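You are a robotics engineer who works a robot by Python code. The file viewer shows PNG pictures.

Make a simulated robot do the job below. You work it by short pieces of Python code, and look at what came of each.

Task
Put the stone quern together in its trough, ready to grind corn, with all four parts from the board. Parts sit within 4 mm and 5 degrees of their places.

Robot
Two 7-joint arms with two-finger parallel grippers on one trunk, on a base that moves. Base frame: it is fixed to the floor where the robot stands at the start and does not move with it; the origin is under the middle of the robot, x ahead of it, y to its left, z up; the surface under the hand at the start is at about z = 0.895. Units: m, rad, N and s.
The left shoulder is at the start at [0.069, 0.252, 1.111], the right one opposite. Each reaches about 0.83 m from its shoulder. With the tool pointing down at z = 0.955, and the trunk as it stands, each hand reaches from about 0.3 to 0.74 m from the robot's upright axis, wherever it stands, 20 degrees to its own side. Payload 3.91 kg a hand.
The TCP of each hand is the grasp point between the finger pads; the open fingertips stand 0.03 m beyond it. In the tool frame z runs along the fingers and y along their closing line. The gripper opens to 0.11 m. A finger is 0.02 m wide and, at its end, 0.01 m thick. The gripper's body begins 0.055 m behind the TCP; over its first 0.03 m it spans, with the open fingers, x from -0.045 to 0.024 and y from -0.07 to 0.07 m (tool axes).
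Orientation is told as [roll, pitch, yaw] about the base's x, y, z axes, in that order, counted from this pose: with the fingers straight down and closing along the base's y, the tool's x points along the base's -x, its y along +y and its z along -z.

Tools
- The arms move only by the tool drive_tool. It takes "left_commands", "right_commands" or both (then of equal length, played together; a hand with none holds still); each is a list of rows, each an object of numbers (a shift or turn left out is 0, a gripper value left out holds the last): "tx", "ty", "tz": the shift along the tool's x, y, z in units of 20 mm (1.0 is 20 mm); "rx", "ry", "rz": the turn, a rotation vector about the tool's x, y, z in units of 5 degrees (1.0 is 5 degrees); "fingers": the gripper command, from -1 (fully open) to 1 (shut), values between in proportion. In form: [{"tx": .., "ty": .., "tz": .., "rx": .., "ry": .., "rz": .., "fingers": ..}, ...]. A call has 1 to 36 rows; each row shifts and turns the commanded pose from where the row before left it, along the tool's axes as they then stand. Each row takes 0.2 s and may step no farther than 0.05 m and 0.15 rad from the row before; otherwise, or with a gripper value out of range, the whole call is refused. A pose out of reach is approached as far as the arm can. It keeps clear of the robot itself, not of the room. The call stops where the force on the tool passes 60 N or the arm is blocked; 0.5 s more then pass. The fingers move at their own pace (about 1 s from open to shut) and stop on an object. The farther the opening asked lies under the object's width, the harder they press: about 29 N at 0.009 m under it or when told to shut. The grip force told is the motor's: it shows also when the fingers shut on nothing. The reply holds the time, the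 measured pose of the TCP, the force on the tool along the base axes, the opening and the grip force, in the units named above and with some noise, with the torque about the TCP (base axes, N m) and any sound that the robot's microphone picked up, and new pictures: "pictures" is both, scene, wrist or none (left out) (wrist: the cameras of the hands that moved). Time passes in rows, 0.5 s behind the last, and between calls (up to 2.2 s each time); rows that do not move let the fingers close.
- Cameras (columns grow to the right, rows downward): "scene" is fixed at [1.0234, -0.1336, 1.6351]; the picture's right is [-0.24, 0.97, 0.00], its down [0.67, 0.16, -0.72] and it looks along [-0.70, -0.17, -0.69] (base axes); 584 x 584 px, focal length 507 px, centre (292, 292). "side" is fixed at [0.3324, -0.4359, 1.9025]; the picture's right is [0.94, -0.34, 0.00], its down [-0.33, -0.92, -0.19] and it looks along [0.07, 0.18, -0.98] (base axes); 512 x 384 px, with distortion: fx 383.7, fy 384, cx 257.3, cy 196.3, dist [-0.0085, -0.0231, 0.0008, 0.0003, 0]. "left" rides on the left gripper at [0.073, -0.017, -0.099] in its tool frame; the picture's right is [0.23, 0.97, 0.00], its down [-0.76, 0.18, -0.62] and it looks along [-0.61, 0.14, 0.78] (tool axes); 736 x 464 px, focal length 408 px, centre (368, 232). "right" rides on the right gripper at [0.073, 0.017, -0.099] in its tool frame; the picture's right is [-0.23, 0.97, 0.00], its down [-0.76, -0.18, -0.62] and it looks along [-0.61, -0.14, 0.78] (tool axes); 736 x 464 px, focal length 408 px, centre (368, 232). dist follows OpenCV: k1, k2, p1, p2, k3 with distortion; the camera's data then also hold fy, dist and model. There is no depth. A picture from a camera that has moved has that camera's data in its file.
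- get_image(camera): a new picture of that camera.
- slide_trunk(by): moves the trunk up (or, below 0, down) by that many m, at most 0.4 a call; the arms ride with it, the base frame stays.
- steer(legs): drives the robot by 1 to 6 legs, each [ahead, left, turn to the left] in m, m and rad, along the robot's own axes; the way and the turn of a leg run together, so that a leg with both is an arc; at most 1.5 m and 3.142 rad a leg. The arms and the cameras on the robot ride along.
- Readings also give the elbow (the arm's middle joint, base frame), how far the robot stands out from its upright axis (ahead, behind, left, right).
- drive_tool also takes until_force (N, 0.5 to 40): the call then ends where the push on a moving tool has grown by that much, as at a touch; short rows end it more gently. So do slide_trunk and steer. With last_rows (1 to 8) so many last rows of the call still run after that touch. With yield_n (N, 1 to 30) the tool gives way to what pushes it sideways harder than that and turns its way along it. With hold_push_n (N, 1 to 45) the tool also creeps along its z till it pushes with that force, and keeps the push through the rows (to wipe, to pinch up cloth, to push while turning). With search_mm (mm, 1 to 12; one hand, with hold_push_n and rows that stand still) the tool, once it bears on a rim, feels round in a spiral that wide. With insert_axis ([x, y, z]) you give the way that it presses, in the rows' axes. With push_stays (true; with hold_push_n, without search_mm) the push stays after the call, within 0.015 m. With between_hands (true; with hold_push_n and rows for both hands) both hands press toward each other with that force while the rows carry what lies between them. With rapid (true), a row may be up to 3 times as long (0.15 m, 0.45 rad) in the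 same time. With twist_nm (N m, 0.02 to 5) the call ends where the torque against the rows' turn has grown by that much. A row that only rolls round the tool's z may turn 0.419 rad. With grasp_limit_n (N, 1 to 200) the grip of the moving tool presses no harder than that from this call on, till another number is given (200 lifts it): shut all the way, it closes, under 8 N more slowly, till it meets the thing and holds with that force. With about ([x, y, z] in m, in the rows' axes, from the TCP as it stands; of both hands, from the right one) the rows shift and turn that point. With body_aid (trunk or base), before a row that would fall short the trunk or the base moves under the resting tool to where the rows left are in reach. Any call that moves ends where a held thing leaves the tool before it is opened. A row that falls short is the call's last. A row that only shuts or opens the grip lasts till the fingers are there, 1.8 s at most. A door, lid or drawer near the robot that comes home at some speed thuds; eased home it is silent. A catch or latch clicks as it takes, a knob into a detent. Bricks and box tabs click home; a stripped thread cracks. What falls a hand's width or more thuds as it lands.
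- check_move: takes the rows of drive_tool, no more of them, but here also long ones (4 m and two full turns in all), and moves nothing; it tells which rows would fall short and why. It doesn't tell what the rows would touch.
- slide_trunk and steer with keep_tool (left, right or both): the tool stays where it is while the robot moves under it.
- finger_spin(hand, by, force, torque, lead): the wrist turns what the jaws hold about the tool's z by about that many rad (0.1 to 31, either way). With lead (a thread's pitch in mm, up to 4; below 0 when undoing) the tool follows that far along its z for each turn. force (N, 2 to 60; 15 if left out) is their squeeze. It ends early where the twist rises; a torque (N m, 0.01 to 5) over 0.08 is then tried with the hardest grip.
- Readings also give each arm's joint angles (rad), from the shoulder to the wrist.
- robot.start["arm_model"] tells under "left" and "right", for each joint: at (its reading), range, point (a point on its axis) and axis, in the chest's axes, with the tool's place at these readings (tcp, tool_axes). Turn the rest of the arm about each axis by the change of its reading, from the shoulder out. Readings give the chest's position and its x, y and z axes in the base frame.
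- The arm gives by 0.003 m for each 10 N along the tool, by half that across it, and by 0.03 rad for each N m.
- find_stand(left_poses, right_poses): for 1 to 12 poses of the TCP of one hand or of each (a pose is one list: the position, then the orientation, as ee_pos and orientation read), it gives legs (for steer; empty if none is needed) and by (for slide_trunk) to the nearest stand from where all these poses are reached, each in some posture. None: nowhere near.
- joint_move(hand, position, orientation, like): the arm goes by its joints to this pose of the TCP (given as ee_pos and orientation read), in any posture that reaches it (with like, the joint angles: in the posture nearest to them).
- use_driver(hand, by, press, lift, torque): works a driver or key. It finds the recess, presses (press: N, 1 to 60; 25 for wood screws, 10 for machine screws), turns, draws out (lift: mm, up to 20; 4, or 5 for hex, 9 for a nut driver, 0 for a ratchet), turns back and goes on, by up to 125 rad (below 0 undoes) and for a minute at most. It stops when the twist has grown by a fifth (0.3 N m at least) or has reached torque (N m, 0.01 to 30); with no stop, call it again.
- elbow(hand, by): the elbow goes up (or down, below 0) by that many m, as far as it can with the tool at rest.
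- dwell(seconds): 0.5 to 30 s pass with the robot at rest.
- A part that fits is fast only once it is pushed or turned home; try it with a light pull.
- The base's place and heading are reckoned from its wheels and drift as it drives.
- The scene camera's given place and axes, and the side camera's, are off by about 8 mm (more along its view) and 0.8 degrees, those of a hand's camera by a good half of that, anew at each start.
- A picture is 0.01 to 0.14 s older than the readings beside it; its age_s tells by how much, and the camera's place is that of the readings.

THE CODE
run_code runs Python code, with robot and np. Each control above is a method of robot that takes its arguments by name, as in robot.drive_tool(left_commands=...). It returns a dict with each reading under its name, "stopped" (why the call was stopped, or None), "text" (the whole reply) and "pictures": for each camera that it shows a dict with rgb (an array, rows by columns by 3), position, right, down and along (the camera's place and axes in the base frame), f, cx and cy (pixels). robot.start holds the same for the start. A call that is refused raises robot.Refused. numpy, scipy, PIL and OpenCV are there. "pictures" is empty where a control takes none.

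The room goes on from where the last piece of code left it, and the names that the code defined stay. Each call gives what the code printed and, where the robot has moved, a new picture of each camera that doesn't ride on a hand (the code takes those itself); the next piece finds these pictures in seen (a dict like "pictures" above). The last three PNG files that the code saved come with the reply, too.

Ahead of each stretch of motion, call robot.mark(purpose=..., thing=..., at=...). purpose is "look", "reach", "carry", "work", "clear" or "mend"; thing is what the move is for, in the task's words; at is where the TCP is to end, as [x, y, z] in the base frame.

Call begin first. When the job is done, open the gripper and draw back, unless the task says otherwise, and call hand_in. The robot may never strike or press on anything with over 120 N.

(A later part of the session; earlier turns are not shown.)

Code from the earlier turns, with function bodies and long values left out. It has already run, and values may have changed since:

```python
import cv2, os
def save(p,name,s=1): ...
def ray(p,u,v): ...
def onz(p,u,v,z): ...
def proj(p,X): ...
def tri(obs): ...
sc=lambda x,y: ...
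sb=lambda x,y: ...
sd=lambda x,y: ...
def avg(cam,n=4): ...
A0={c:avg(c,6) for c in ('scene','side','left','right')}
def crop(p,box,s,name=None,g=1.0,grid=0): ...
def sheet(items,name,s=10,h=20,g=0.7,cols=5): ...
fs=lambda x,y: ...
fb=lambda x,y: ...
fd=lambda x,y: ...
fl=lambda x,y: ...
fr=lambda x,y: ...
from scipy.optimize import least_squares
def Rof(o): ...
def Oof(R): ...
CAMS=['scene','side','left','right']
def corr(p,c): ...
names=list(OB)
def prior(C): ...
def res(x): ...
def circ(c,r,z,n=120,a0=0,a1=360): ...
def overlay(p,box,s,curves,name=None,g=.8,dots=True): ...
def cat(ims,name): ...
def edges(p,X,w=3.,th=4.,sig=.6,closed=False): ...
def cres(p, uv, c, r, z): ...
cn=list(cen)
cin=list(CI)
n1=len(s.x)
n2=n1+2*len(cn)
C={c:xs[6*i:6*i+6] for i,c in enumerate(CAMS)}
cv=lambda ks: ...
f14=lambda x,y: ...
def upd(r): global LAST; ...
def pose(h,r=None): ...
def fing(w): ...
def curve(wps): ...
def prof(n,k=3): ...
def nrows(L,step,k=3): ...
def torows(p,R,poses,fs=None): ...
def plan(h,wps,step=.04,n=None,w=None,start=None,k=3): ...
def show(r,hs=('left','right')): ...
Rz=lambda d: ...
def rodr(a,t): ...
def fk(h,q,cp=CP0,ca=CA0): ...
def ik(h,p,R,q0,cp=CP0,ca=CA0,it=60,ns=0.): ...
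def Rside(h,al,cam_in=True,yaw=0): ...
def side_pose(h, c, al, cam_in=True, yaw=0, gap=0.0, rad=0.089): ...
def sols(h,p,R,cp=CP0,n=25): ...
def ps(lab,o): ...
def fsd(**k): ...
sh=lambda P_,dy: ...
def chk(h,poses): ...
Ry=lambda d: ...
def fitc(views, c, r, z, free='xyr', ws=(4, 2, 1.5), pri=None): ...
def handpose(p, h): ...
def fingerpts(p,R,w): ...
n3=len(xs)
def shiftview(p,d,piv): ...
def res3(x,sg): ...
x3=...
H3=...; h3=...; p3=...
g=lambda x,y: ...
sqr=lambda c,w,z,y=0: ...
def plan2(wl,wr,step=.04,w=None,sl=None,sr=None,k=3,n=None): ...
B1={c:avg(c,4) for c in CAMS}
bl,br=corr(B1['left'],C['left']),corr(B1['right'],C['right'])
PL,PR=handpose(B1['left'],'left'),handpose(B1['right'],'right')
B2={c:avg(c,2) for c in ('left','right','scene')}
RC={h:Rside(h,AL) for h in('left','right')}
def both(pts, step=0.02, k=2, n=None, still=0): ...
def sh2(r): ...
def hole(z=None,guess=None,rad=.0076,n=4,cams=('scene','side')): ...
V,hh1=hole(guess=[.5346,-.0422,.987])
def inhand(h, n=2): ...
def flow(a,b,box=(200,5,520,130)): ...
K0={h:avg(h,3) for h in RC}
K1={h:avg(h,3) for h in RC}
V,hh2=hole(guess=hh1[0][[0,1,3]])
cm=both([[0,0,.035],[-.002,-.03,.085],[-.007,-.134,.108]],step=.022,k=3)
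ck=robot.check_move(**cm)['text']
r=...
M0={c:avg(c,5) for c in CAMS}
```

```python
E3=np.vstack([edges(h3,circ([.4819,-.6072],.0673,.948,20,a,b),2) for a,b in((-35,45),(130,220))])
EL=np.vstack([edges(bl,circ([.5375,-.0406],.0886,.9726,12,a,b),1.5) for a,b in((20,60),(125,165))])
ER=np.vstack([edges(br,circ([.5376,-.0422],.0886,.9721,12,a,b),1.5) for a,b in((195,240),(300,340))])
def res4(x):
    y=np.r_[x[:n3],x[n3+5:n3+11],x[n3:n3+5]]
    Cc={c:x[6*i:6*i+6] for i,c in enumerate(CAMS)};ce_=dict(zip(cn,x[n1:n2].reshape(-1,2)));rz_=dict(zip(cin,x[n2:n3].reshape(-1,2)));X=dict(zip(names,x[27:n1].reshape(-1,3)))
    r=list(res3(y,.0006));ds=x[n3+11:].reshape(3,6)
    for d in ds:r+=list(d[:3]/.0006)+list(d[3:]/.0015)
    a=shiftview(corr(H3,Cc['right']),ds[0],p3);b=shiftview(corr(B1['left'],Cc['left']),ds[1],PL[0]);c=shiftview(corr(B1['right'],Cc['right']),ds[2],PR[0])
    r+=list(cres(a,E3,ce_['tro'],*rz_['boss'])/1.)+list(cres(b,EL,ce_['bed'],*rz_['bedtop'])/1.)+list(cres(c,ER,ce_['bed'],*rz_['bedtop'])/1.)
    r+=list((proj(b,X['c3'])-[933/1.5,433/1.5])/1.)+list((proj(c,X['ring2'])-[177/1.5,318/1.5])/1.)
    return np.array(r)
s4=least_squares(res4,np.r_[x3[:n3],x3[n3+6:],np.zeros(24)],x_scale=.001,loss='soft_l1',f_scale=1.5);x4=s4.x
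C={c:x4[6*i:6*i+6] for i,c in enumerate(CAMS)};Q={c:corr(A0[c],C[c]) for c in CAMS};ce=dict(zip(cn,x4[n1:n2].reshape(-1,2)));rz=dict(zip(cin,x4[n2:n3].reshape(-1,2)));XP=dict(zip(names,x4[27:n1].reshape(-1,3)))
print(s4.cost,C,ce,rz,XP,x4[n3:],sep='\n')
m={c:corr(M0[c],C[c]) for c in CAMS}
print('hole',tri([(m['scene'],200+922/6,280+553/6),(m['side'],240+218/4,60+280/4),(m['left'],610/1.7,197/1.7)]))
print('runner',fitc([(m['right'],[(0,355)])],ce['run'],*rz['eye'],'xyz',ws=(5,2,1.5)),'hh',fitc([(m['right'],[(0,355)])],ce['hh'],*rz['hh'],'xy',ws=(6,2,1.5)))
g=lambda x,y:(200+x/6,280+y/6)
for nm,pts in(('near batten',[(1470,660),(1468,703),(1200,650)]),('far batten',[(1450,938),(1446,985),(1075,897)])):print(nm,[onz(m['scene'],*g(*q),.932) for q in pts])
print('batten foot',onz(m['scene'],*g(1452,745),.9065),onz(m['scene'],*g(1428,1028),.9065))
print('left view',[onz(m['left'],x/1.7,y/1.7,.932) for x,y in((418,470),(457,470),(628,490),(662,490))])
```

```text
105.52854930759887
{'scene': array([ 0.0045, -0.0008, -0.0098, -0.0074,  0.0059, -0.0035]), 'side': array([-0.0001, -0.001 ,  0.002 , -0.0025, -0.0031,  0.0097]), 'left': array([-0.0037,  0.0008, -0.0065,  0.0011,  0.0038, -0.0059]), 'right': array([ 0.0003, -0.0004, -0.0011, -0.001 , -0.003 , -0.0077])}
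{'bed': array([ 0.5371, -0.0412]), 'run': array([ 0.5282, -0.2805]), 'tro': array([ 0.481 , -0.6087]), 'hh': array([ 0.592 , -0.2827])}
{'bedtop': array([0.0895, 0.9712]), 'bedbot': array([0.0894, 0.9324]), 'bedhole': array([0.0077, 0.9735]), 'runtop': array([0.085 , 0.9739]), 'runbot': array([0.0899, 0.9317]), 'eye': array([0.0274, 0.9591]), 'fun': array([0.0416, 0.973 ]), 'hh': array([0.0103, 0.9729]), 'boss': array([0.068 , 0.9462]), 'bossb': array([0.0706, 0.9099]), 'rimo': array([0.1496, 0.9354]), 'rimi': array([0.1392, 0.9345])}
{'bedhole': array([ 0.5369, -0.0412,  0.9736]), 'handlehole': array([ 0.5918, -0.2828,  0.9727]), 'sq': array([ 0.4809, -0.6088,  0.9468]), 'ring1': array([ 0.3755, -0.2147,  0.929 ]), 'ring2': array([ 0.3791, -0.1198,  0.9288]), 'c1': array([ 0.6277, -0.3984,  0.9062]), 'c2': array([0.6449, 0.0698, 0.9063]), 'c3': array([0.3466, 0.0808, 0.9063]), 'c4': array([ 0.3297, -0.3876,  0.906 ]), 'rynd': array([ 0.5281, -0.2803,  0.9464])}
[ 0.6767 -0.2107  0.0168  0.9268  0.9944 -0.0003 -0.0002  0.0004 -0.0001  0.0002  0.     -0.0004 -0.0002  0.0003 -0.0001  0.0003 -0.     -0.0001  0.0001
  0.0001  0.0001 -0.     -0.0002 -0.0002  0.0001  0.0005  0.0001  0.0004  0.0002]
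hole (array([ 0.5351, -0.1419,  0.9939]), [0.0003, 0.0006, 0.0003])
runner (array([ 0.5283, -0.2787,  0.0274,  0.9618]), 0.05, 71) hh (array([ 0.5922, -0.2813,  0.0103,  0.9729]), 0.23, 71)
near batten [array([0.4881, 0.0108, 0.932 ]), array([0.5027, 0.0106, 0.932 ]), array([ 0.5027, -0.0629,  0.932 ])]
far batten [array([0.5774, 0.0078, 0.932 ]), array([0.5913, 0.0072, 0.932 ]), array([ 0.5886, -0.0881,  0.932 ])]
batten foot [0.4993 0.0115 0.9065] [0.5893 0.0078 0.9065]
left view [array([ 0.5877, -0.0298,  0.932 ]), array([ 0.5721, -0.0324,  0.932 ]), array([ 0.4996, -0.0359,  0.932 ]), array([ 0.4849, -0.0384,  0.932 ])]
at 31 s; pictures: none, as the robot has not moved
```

```python
def tcirc(c,nrm,r,h,n=90,a0=0,a1=360):
    nrm=np.array(nrm)/np.linalg.norm(nrm);e1=np.cross([0,1,0],nrm);e1/=np.linalg.norm(e1);e2=np.cross(nrm,e1);a=np.radians(np.linspace(a0,a1,n))
    return c+h*nrm+r*(np.cos(a)[:,None]*e1+np.sin(a)[:,None]*e2)
def tres(p,uv,c,nrm,r,h):
    if len(uv)==0:return np.zeros(0)
    q=proj(p,tcirc(c,nrm,r,h,721));d=np.linalg.norm(uv[:,None]-q[None,:-1],axis=2);j=d.argmin(1);t=q[j+1]-q[j];t/=np.linalg.norm(t,axis=1)[:,None];e=uv-q[j]
    return e[:,0]*t[:,1]-e[:,1]*t[:,0]
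def fitdisc(specs,c,nrm,ws=(5,3,2)):
    x=np.r_[c,np.array(nrm[:2])/nrm[2]]
    for w in ws:
        Es=[(p,edges(p,tcirc(x[:3],[x[3],x[4],1],r,h,max(8,int((a1-a0)/5)),a0,a1),w if r>.02 else min(w,2.5)),r,h) for p,r,h,a0,a1 in specs]
        f=lambda x:np.concatenate([tres(p,e,x[:3],[x[3],x[4],1],r,h) for p,e,r,h in Es])
        s=least_squares(f,x,x_scale=[.001]*3+[.01]*2,loss='soft_l1',f_scale=.4);x=s.x
    nrm=np.r_[x[3:],1];return x[:3],nrm/np.linalg.norm(nrm),round(float(np.median(np.abs(s.fun))),2)
specs=[(m[c],.0077,0,0,355) for c in('scene','side','left')]+[(m['scene'],.0895,-.0023,40,220),(m['left'],.0895,-.0023,-20,30),(m['left'],.0895,-.0023,60,200),(m['side'],.0895,-.0023,20,170),(m['right'],.0895,-.041,230,300),(m['scene'],.0895,-.041,-70,0)]
cS,nS,e=fitdisc(specs,[.5351,-.1419,.9939],[0,.58,.81],ws=(10,6,3,2));print(cS,nS,e,np.degrees(np.arccos(nS[2])))
cv_=[tcirc(cS,nS,.0895,-.0023),tcirc(cS,nS,.0895,-.041)]
cat([overlay(m['scene'],(270,300,420,450),4,cv_),overlay(m['left'],(170,0,560,270),2,cv_)],'a.png');cat([overlay(m['right'],(180,0,560,200),2,cv_),overlay(m['side'],(245,95,350,180),6,cv_)],'b.png')
B_=tcirc(cS,nS,.0895,-.041,361)
for x_ in(.486,.501,.537,.573,.589):
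    k=B_[:,1]>-.17;j=np.argmin(np.abs(B_[k,0]-x_));print(x_,B_[k][j])
print('high',B_[B_[:,2].argmax()],cv_[0][cv_[0][:,2].argmax()])
RT=circ([.5283,-.28],.085,.9735,361);print('runner top edge to underside',((RT-cS)@nS+.041).max(),RT[((RT-cS)@nS).argmax()]);RT=circ([.5283,-.28],.09,.968,361);print(((RT-cS)@nS+.041).max())
```

```text
[ 0.5354 -0.1417  0.9944] [0.07   0.5533 0.83  ] 0.32 33.89993186466105
0.486 [ 0.4857 -0.0992  0.9208]
0.501 [ 0.501  -0.0935  0.9157]
0.537 [ 0.5377 -0.0903  0.9105]
0.573 [ 0.5735 -0.0998  0.9138]
0.589 [ 0.5891 -0.109   0.9186]
high [ 0.5227 -0.238   1.0103] [ 0.5284 -0.217   1.0424]
runner top edge to underside -0.005932196659490914 [ 0.5387 -0.1956  0.9735]
-0.007708565468078646
at 31 s; pictures: a.png, b.png
```

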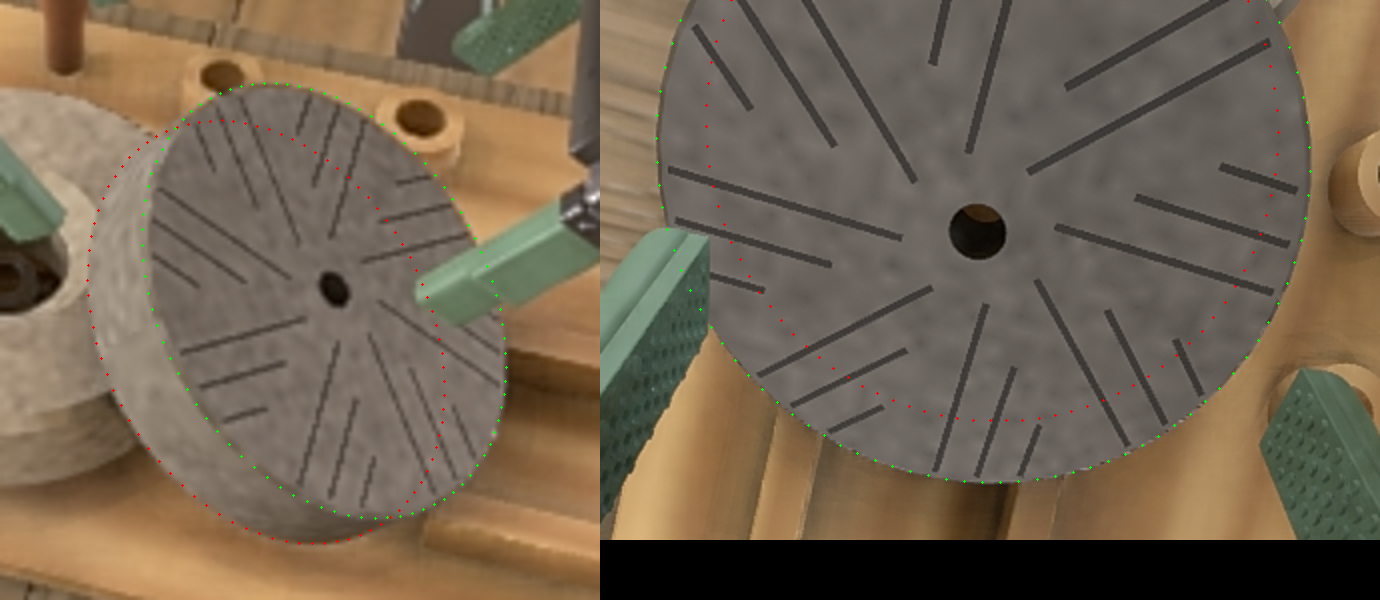

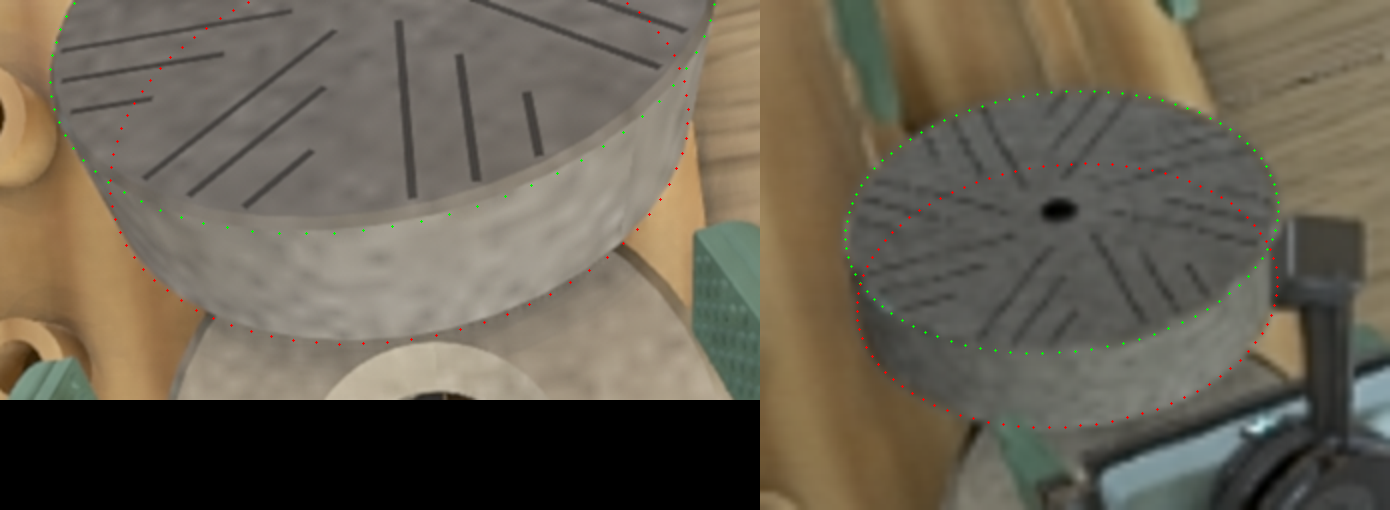

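```python
for h,rg in(('left',[(20,60),(125,165)]),('right',[(195,240),(300,340)])):
    for nm,V_,z in(('before',B2[h],.9712),('lifted',K0[h],.975),('dwelt',K1[h],.975)):
        v=corr(V_,C[h]);p,R=handpose(V_,h);x,e,n=fitc([(v,rg)],[.539,-.0415],.0895,z,'xyz',ws=(8,4,2,1.5))
        tips=[p+R@[.0096,s*.055,.0295] for s in(-1,1)]
        print(h,nm,x,e,n,'tip below rim edge',[round(x[3]-t[2],4) for t in tips],'radial',[round(np.linalg.norm(t[:2]-x[:2]),4) for t in tips])
def tipcat(Vs,h,boxes,s=7):
    return [crop(V_[h],b,s,None,.6) for b in boxes for V_ in Vs]
cat(tipcat([B2,K0],'left',[(185,90,245,180),(485,160,545,250)],6),'a.png');cat(tipcat([B2,K0],'right',[(190,150,250,240),(505,90,565,180)],6),'b.png')
```

```text
left before [ 0.5377 -0.0397  0.0895  0.9694] 0.13 12 tip below rim edge [np.float64(0.0162), np.float64(0.0162)] radial [np.float64(0.0899), np.float64(0.0895)]
left lifted [ 0.541  -0.0415  0.0895  0.9761] 0.18 14 tip below rim edge [np.float64(0.0178), np.float64(0.0168)] radial [np.float64(0.0878), np.float64(0.0872)]
left dwelt [ 0.5411 -0.0416  0.0895  0.9758] 0.23 14 tip below rim edge [np.float64(0.0179), np.float64(0.0169)] radial [np.float64(0.0877), np.float64(0.0872)]
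right before [ 0.5377 -0.0399  0.0895  0.9703] 0.19 13 tip below rim edge [np.float64(0.0164), np.float64(0.0165)] radial [np.float64(0.0902), np.float64(0.0916)]
right lifted [ 0.5409 -0.0403  0.0895  0.9749] 0.17 14 tip below rim edge [np.float64(0.0153), np.float64(0.0167)] radial [np.float64(0.0876), np.float64(0.087)]
right dwelt [ 0.541  -0.0403  0.0895  0.9748] 0.18 15 tip below rim edge [np.float64(0.0154), np.float64(0.0168)] radial [np.float64(0.0877), np.float64(0.087)]
at 31 s; pictures: a.png, b.png
```

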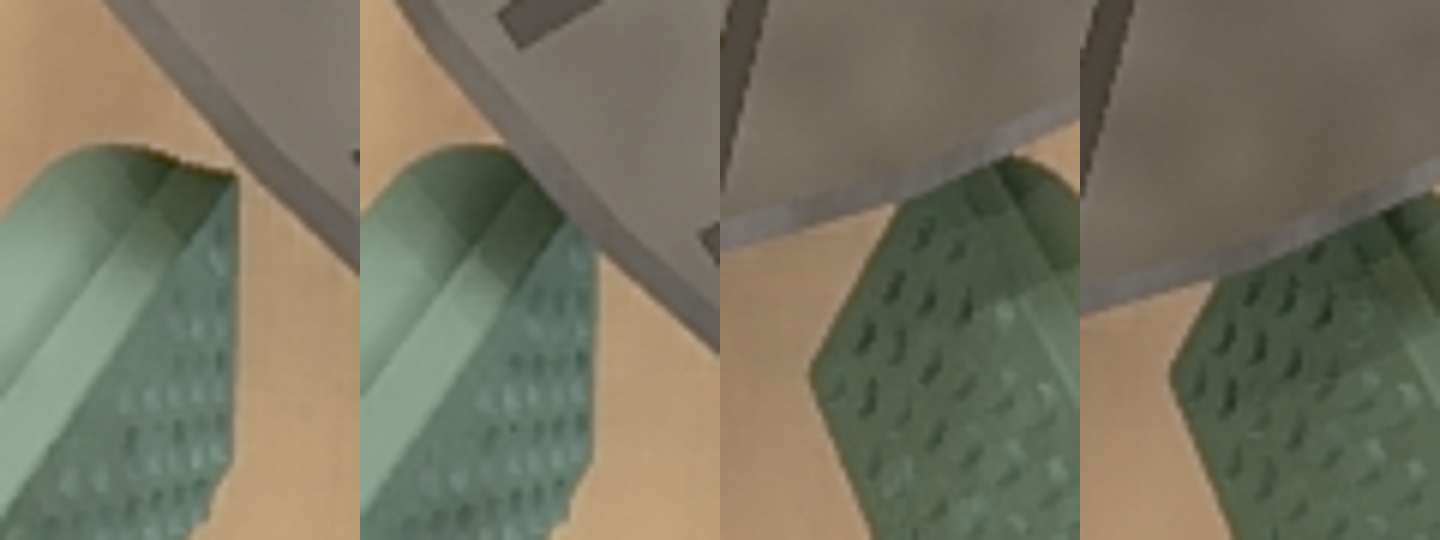

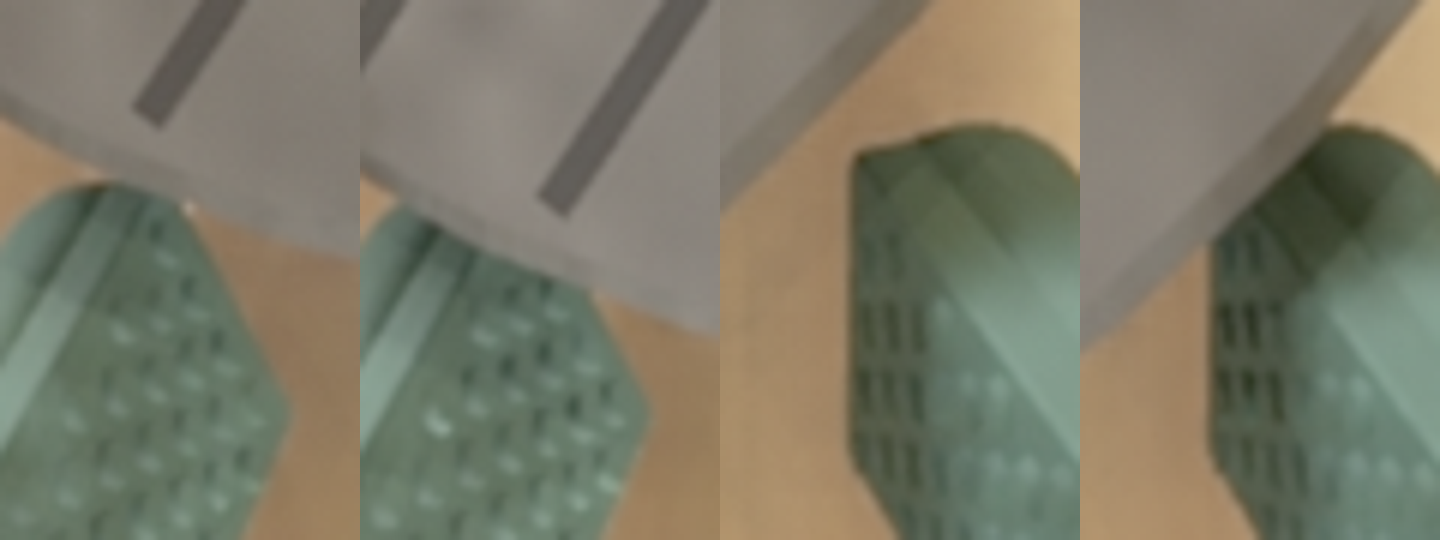

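```python
cM=cS-.0205*nS
u=np.array([.023,1,0.]);u[2]=-(u[0]*nS[0]+u[1]*nS[1])/nS[2];u/=np.linalg.norm(u);u[0]=.023;u-=nS*(u@nS);u/=np.linalg.norm(u);e_=np.cross(u,nS);RS=np.c_[e_,u,nS]
TILT=np.degrees(np.arcsin(-u[2]));print(cM,RS,TILT)
RH=np.sqrt(.0895**2-.055**2)
def grip_pose(h,c,Rs,arel,dn=0.,gap=0.):
    s=1 if h=='left' else -1;R=Rs@Rside(h,arel);tip=c+Rs@[0,s*(RH+gap),dn]
    return tip-R@[.0096,0,.0295],R
gl=grip_pose('left',cM,RS,40+TILT,-.003);gr=grip_pose('right',cM,RS,55-TILT,-.008,.008)
for h,(p,R) in(('left',gl),('right',gr)):print(h,p,Oof(R),[p+R@[sx*.0096,sy*.055,.03] for sx in(1,-1) for sy in(1,-1)])
PLm,PRm=handpose(M0['left'],'left'),handpose(M0['right'],'right')
cm=plan2([(gl[0]+[0,.022,.07],Rside('left',45)),(gl[0]+[0,.024,.018],gl[1])],[(gr[0]+[0,-.012,.025],gr[1]),gr],step=.022,sl=PLm,sr=PRm,k=2.5)
ck=robot.check_move(**cm)['text'];print(len(cm['left_commands']),ck)
if 'every row' in ck:
    robot.mark(purpose='mend',thing='bed stone',at=gl[0].tolist())
    r=upd(robot.drive_tool(**cm));sh2(r)
    M1={c:avg(c,4) for c in CAMS};save(M1['left'],'a.png',1.7);save(M1['right'],'b.png',1.7);crop(M1['scene'],(230,270,520,470),5,'c.png',.8)
```

```text
[ 0.534  -0.1531  0.9774] [[ 0.9973  0.023   0.07  ]
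 [-0.058   0.8309  0.5533]
 [-0.0454 -0.5559  0.83  ]] 33.772113116835925
left [ 0.5376 -0.0673  0.9472] [0.0707 0.8721 1.5669] [array([ 0.4805, -0.0932,  0.9378]), array([ 0.5902, -0.0996,  0.9328]), array([ 0.4806, -0.0809,  0.9231]), array([ 0.5903, -0.0873,  0.9181])]
right [ 0.531  -0.2476  1.0331] [-0.0554  0.6095 -1.6606] [array([ 0.5865, -0.2257,  1.0115]), array([ 0.4768, -0.2193,  1.0165]), array([ 0.5851, -0.2414,  1.0005]), array([ 0.4754, -0.235 ,  1.0055])]
9 every row is in reach
t 33.3 stopped None [0.0034, -0.0002, -0.001] [0.0517, 0.0005, 1.1221] {}
left [0.5373, -0.0446, 0.9661] [0.069, 0.87, 1.571] F [-0.2, -1.0, 0.0] mean None M [0.0, 0.0, 0.03] elbow [0.3851, 0.3608, 1.1016] 0.1101
right [0.5303, -0.2501, 1.033] [-0.051, 0.606, -1.658] F [0.4, -0.1, -0.3] mean None M [-0.01, 0.02, 0.0] elbow [0.2753, -0.5172, 1.1296] 0.1099
at 33 s; pictures: scene, side, a.png, b.png, c.png
```

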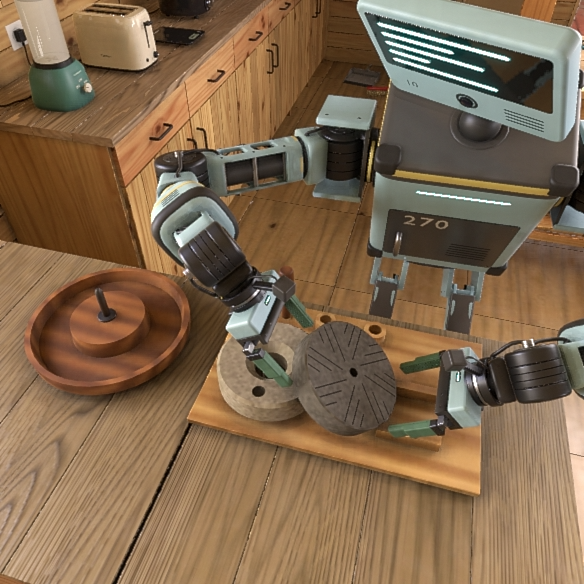

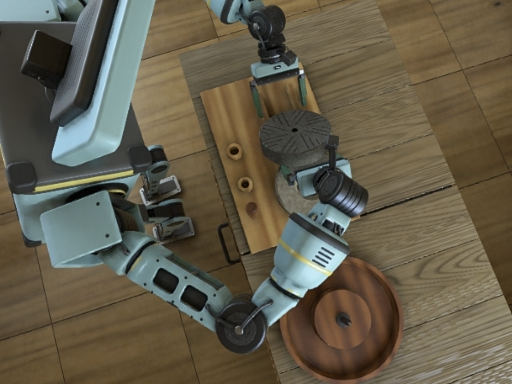

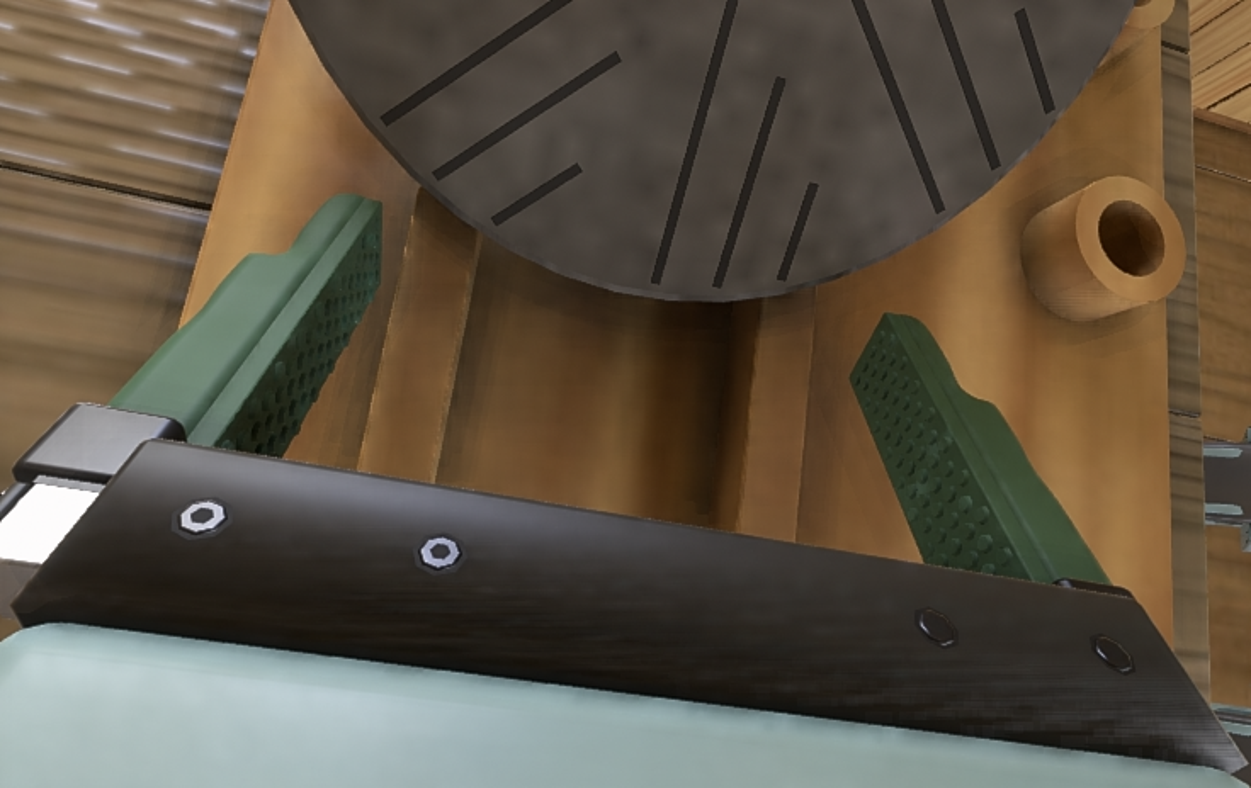

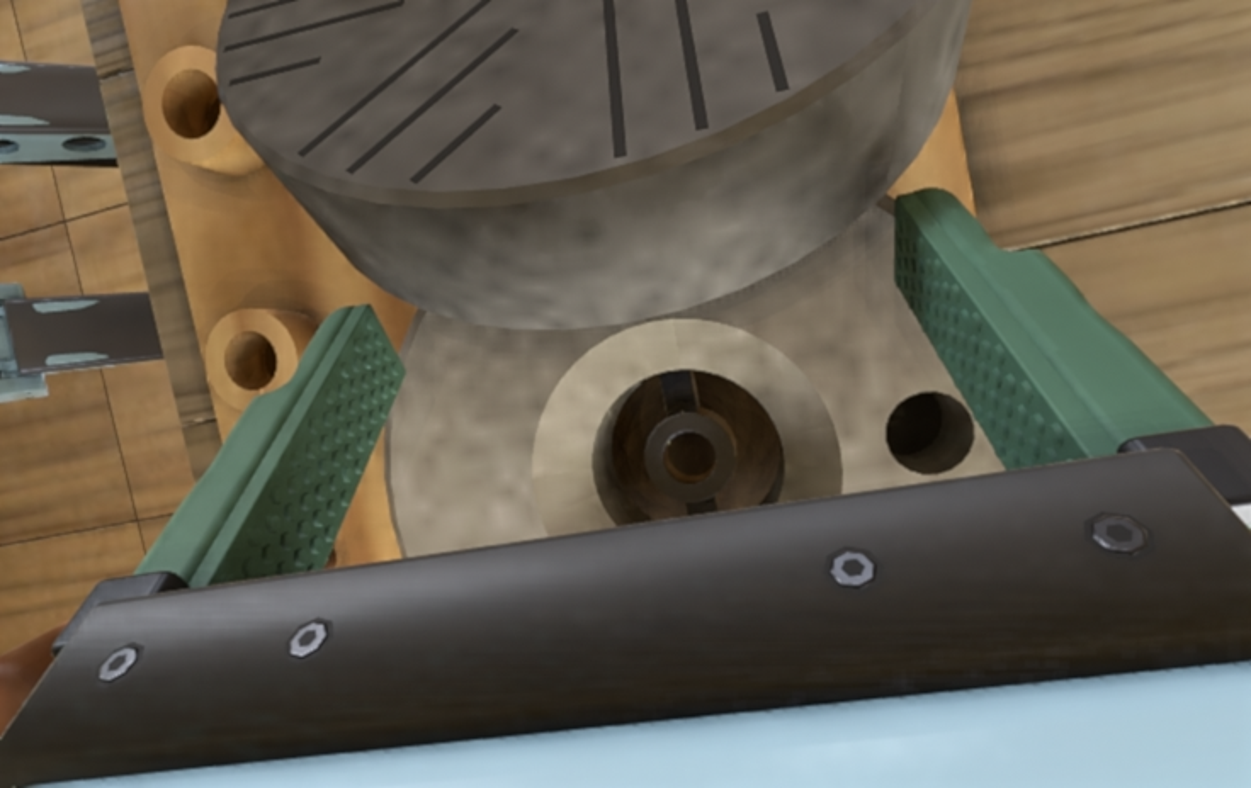

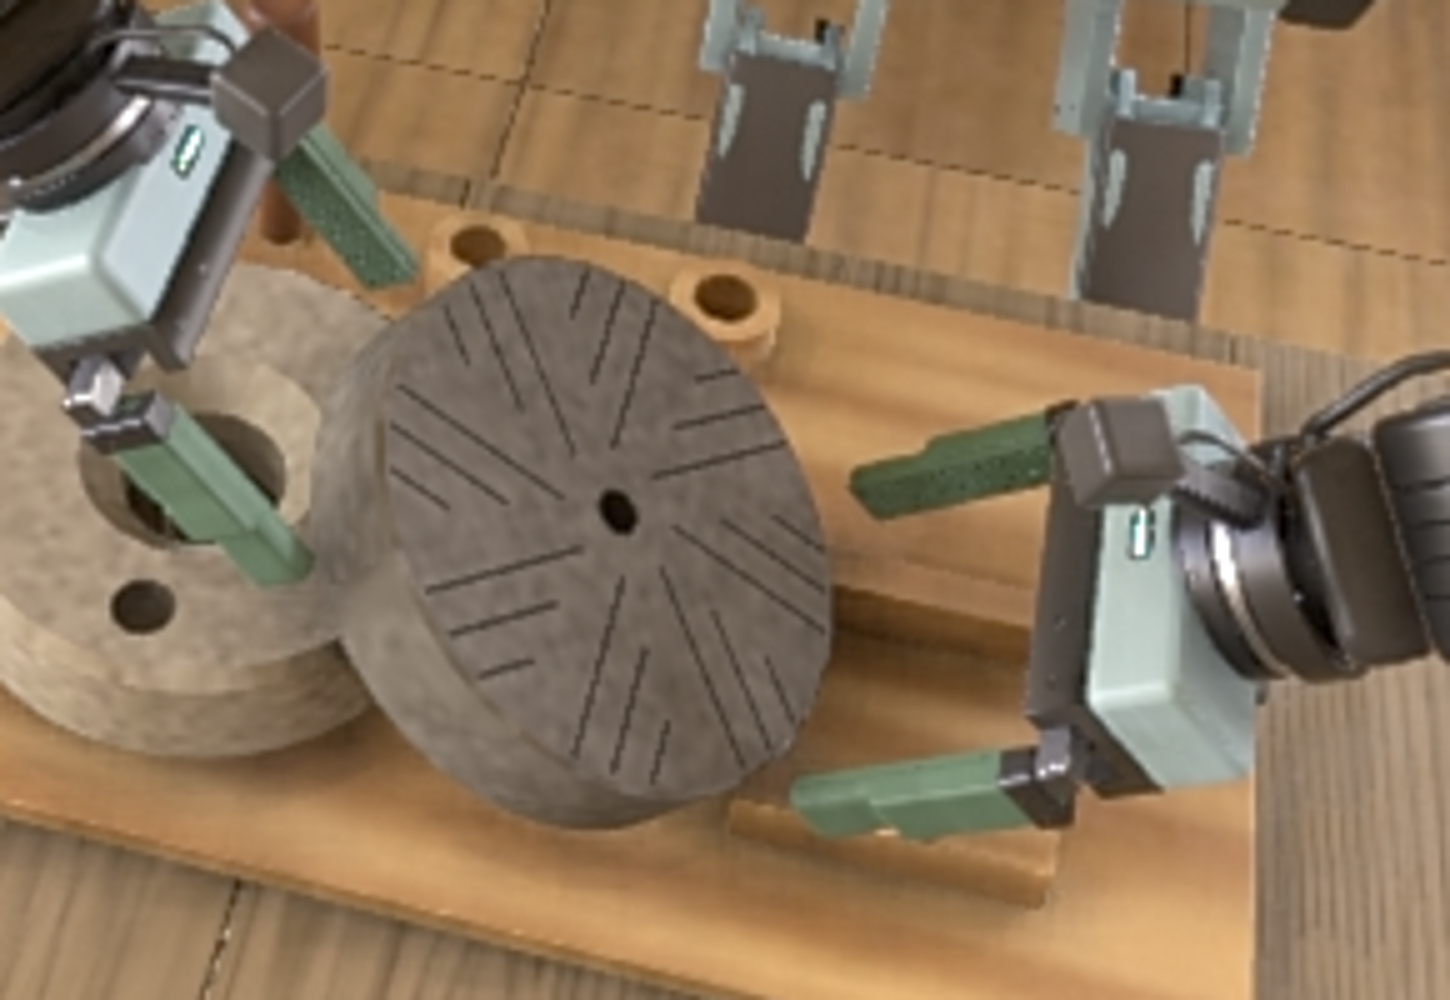

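```python
m1={c:corr(M1[c],C[c]) for c in CAMS}
specs2=specs+[(m1['left'],.0895,-.0023,30,150),(m1['right'],.0895,-.041,225,310),(m1['right'],.0895,-.0023,215,300)]
cS2,nS2,e=fitdisc(specs2,cS,nS,ws=(4,3,2));print(cS2,nS2,e)
cv_=[tcirc(cS2,nS2,.0895,-.0023,180),tcirc(cS2,nS2,.0895,-.041,180)]
overlay(m1['right'],(110,0,600,320),3,cv_,'a.png');overlay(m1['left'],(150,0,700,330),3,cv_,'b.png')
print('battens',[onz(m1['left'],x/1.7,y/1.7,.932) for x,y in((417,190),(362,465),(480,235),(436,480),(762,303),(738,528),(815,288),(797,538))])
PL1,PR1=handpose(M1['left'],'left'),handpose(M1['right'],'right')
for h,(p,R) in(('left',PL1),('right',PR1)):
    T=np.array([p+R@[.0096,sy*.055,.0295] for sy in(1,-1)]);d=T-cS2;ax=d@nS2
    print(h,p,T,'below top',ax,'radial',np.linalg.norm(d-ax[:,None]*nS2,axis=1))
```

```text
[ 0.5355 -0.142   0.9943] [0.0678 0.5501 0.8324] 0.28
battens [array([ 0.5879, -0.0894,  0.932 ]), array([ 0.5893, -0.0241,  0.932 ]), array([ 0.572 , -0.0812,  0.932 ]), array([ 0.5734, -0.0226,  0.932 ]), array([ 0.4996, -0.0768,  0.932 ]), array([ 0.5021, -0.0194,  0.932 ]), array([ 0.4851, -0.0835,  0.932 ]), array([ 0.4866, -0.0185,  0.932 ])]
left [ 0.5379 -0.0442  0.9666] [[ 0.481  -0.07    0.9574]
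 [ 0.5907 -0.0758  0.9525]] below top [0.0052 0.0053] radial [0.0974 0.0956]
right [ 0.533  -0.2495  1.0327] [[ 0.5885 -0.228   1.0118]
 [ 0.4788 -0.2215  1.0162]] below top [-0.0291 -0.0294] radial [0.0983 0.0957]
at 33 s; pictures: a.png, b.png
```

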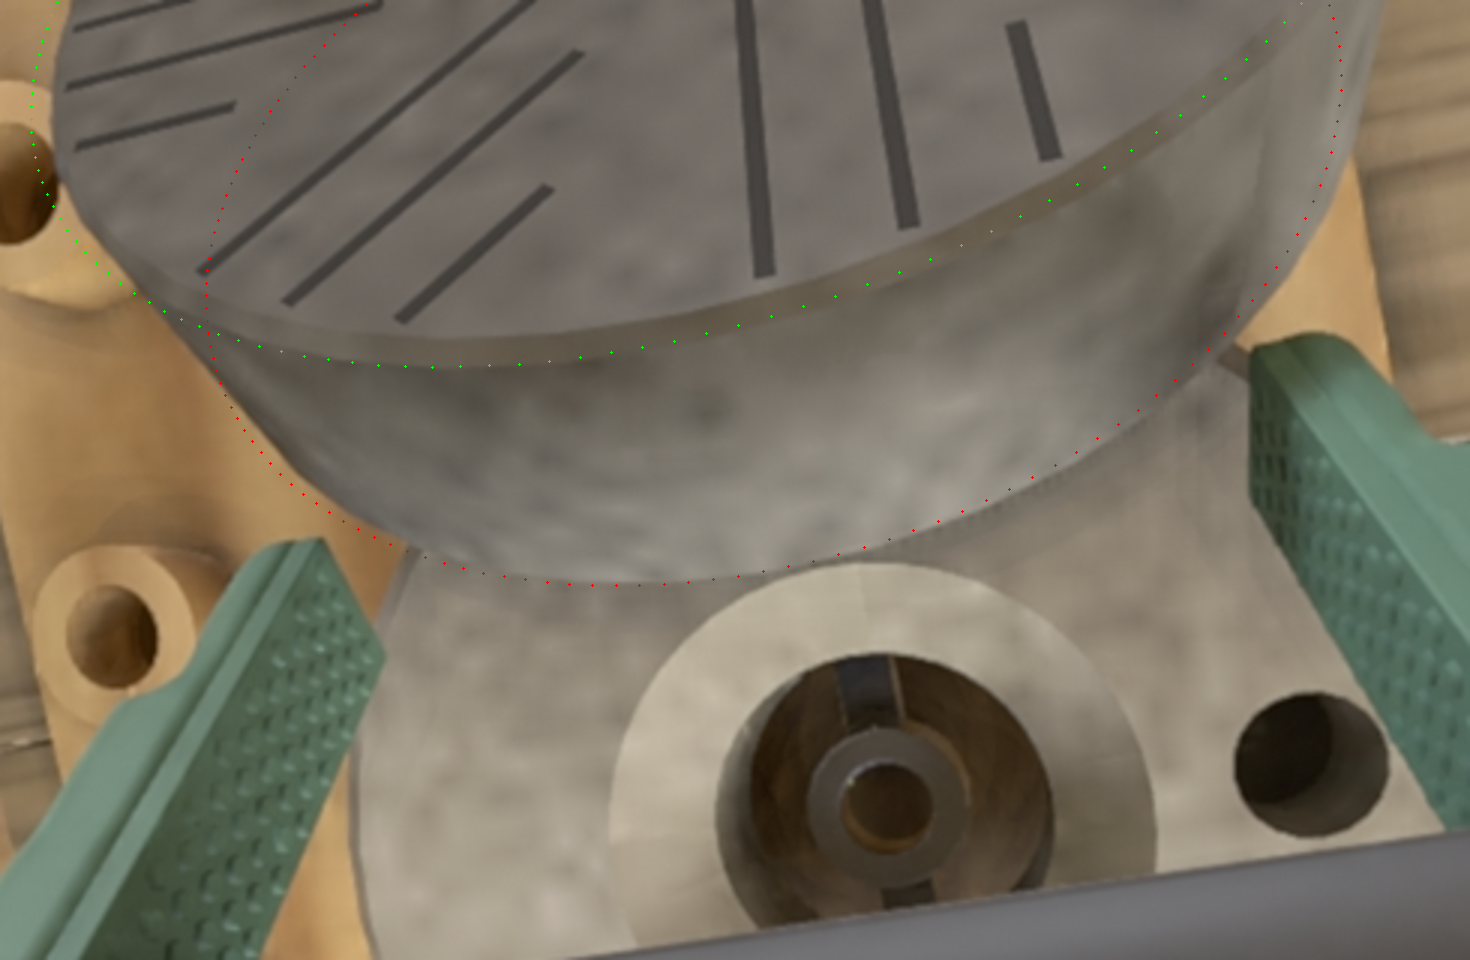

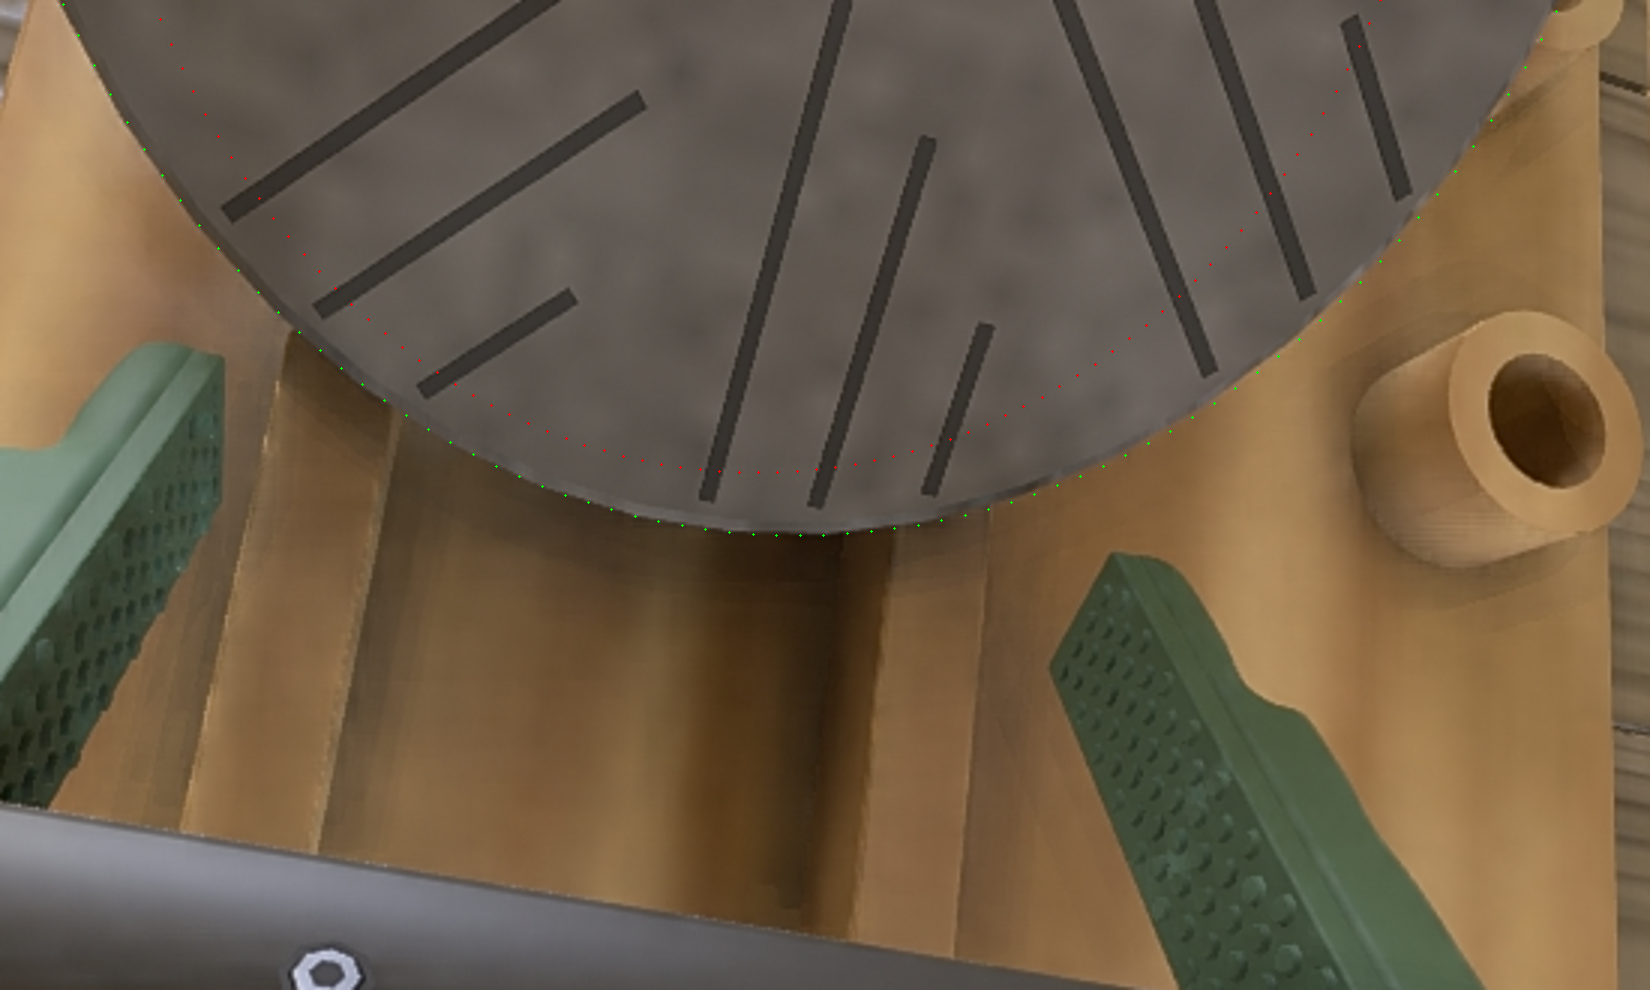

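```python
PLc=(np.array(r['left_ee_pos']),gl[1]);PRc=(np.array(r['right_ee_pos']),gr[1])
tl=gl[0]+[0.0003,.004,0]
cm=plan2([(gl[0]+[0,.019,.003],gl[1]),(tl,gl[1])],[(PRc[0]+.0155*u,gr[1])],sl=PLc,sr=PRc,k=1.2,n=8)
r=upd(robot.drive_tool(**cm,until_force=14));sh2(r)
def fl(r,h,Rs=None):
    F=np.array(r.get(h+'_mean force') or r[h+'_wrist_force']);return F if Rs is None else Rs.T@F
print('in stone axes',fl(r,'left',RS),fl(r,'right',RS),'target',tl)
```

```text
t 35.5 stopped None [0.0034, -0.0002, -0.001] [0.0517, 0.0, 1.122] {}
left [0.5387, -0.0626, 0.9471] [0.069, 0.868, 1.57] F [0.1, 0.7, 0.4] mean None M [0.0, 0.04, 0.0] elbow [0.3896, 0.3444, 1.0931] 0.1101
right [0.5305, -0.2393, 1.0265] [-0.049, 0.605, -1.656] F [0.6, -4.6, 4.1] mean None M [0.01, 0.01, 0.06] elbow [0.2778, -0.5129, 1.1249] 0.1099
in stone axes [0.041  0.3616 0.7263] [ 0.6788 -6.0877  0.8997] target [ 0.5379 -0.0633  0.9472]
at 35 s; pictures: scene, side
```

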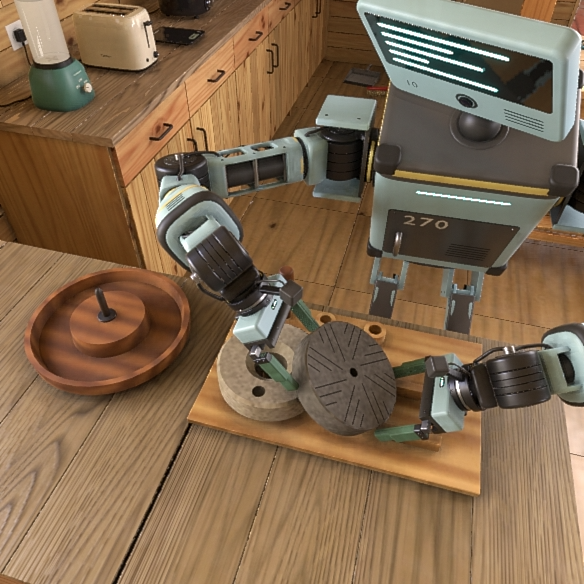

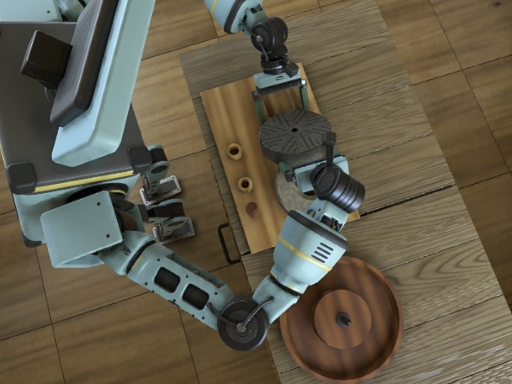

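```python
CMD={'left':gl[1],'right':gr[1]}
def shiftrows(h,d,n,still=0):
    R=CMD[h];return torows(np.zeros(3),R,[(np.array(d)*s,R) for s in np.arange(1,n+1)/n])+[{}]*still
r=upd(robot.drive_tool(right_commands=shiftrows('right',.0012*u+.008*nS,4,3)));sh2(r)
print('in stone axes',fl(r,'right',RS),RS.T@np.array(r['right_wrist_force']),'moved',RS.T@(np.array(r['right_ee_pos'])-[0.5305,-0.2393,1.0265]))
```

```text
t 37.0 stopped None [0.0034, -0.0002, -0.001] [0.0507, -0.0018, 1.1218] {}
left [0.5383, -0.0634, 0.9463] [0.069, 0.868, 1.57] F [-0.6, 0.1, 0.5] mean [0.09, -0.14, 0.03] M [0.0, 0.0, -0.01] elbow [0.3896, 0.3444, 1.0931] 0.1101
right [0.5314, -0.2361, 1.0318] [-0.052, 0.602, -1.663] F [-1.4, -9.4, 3.9] mean [-0.71, -9.39, 4.21] M [-0.06, 0.0, 0.03] elbow [0.2785, -0.5132, 1.1277] 0.1099
in stone axes [ -0.355  -10.1591  -1.7512] [ -1.0284 -10.011   -2.0623] moved [ 0.0005 -0.0003  0.0062]
at 37 s; pictures: scene, side
```

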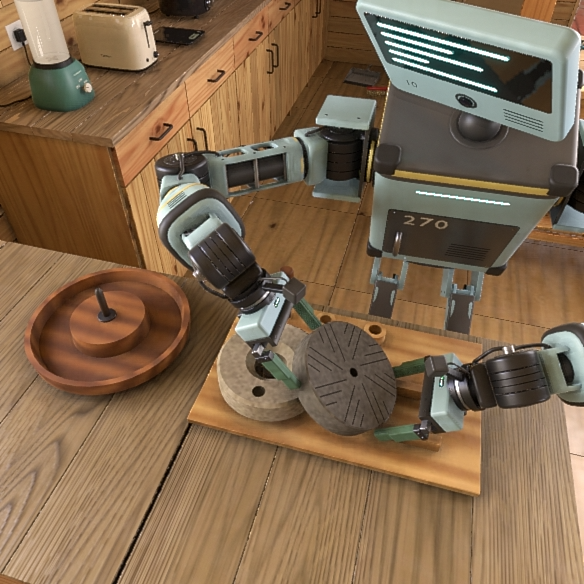

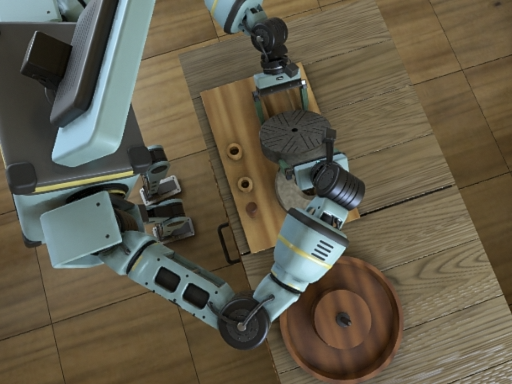

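```python
r=upd(robot.drive_tool(left_commands=shiftrows('left',-.0115*u+.001*nS,6),until_force=10));sh2(r)
pl_=np.array(r['left_ee_pos']);print('in stone axes',fl(r,'left',RS),fl(r,'right',RS))
if -fl(r,'left',RS)[1]<-4:
    r=upd(robot.drive_tool(left_commands=shiftrows('left',-.007*nS,4,3)));sh2(r)
    print('in stone axes',fl(r,'left',RS),fl(r,'right',RS),'moved',RS.T@(np.array(r['left_ee_pos'])-pl_))
M2={c:avg(c,2) for c in CAMS};m2={c:corr(M2[c],C[c]) for c in CAMS}
print(fitdisc([(m2[c],.0077,0,0,355) for c in('scene','side')]+[(m2['scene'],.0895,-.0023,40,220),(m2['side'],.0895,-.0023,20,170)],cS2,nS2,ws=(3,2)))
cat([crop(M2['left'],(150,50,600,300),2,None,.7),crop(M2['right'],(150,50,600,300),2,None,.7)],'a.png')
```

```text
t 39.1 stopped stopped in row 6 (left hand): the force on the tool changed by as much as was asked; the commanded pose now lies on the row's line, as far along as the tool got [0.0034, -0.0002, -0.001] [0.0515, -0.0002, 1.1222] {}
left [0.5383, -0.068, 0.9507] [0.067, 0.868, 1.568] F [-1.7, 0.0, -0.4] mean None M [0.02, 0.04, 0.03] elbow [0.3906, 0.3376, 1.0934] 0.1101
right [0.5313, -0.2358, 1.0322] [-0.05, 0.6, -1.662] F [0.8, -0.4, 0.3] mean None M [-0.02, -0.03, -0.01] elbow [0.2785, -0.5132, 1.1277] 0.1099
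["stopped in row 6 (left hand): the force on the tool changed by as much as was asked; the commanded pose now lies on the row's line, as far along as the tool got"]
in stone axes [-1.6772  0.1833 -0.451 ] [ 0.8074 -0.4808  0.0836]
(array([ 0.5354, -0.142 ,  0.9938]), array([0.0655, 0.5488, 0.8334]), 0.24)
at 39 s; pictures: scene, side, a.png
```

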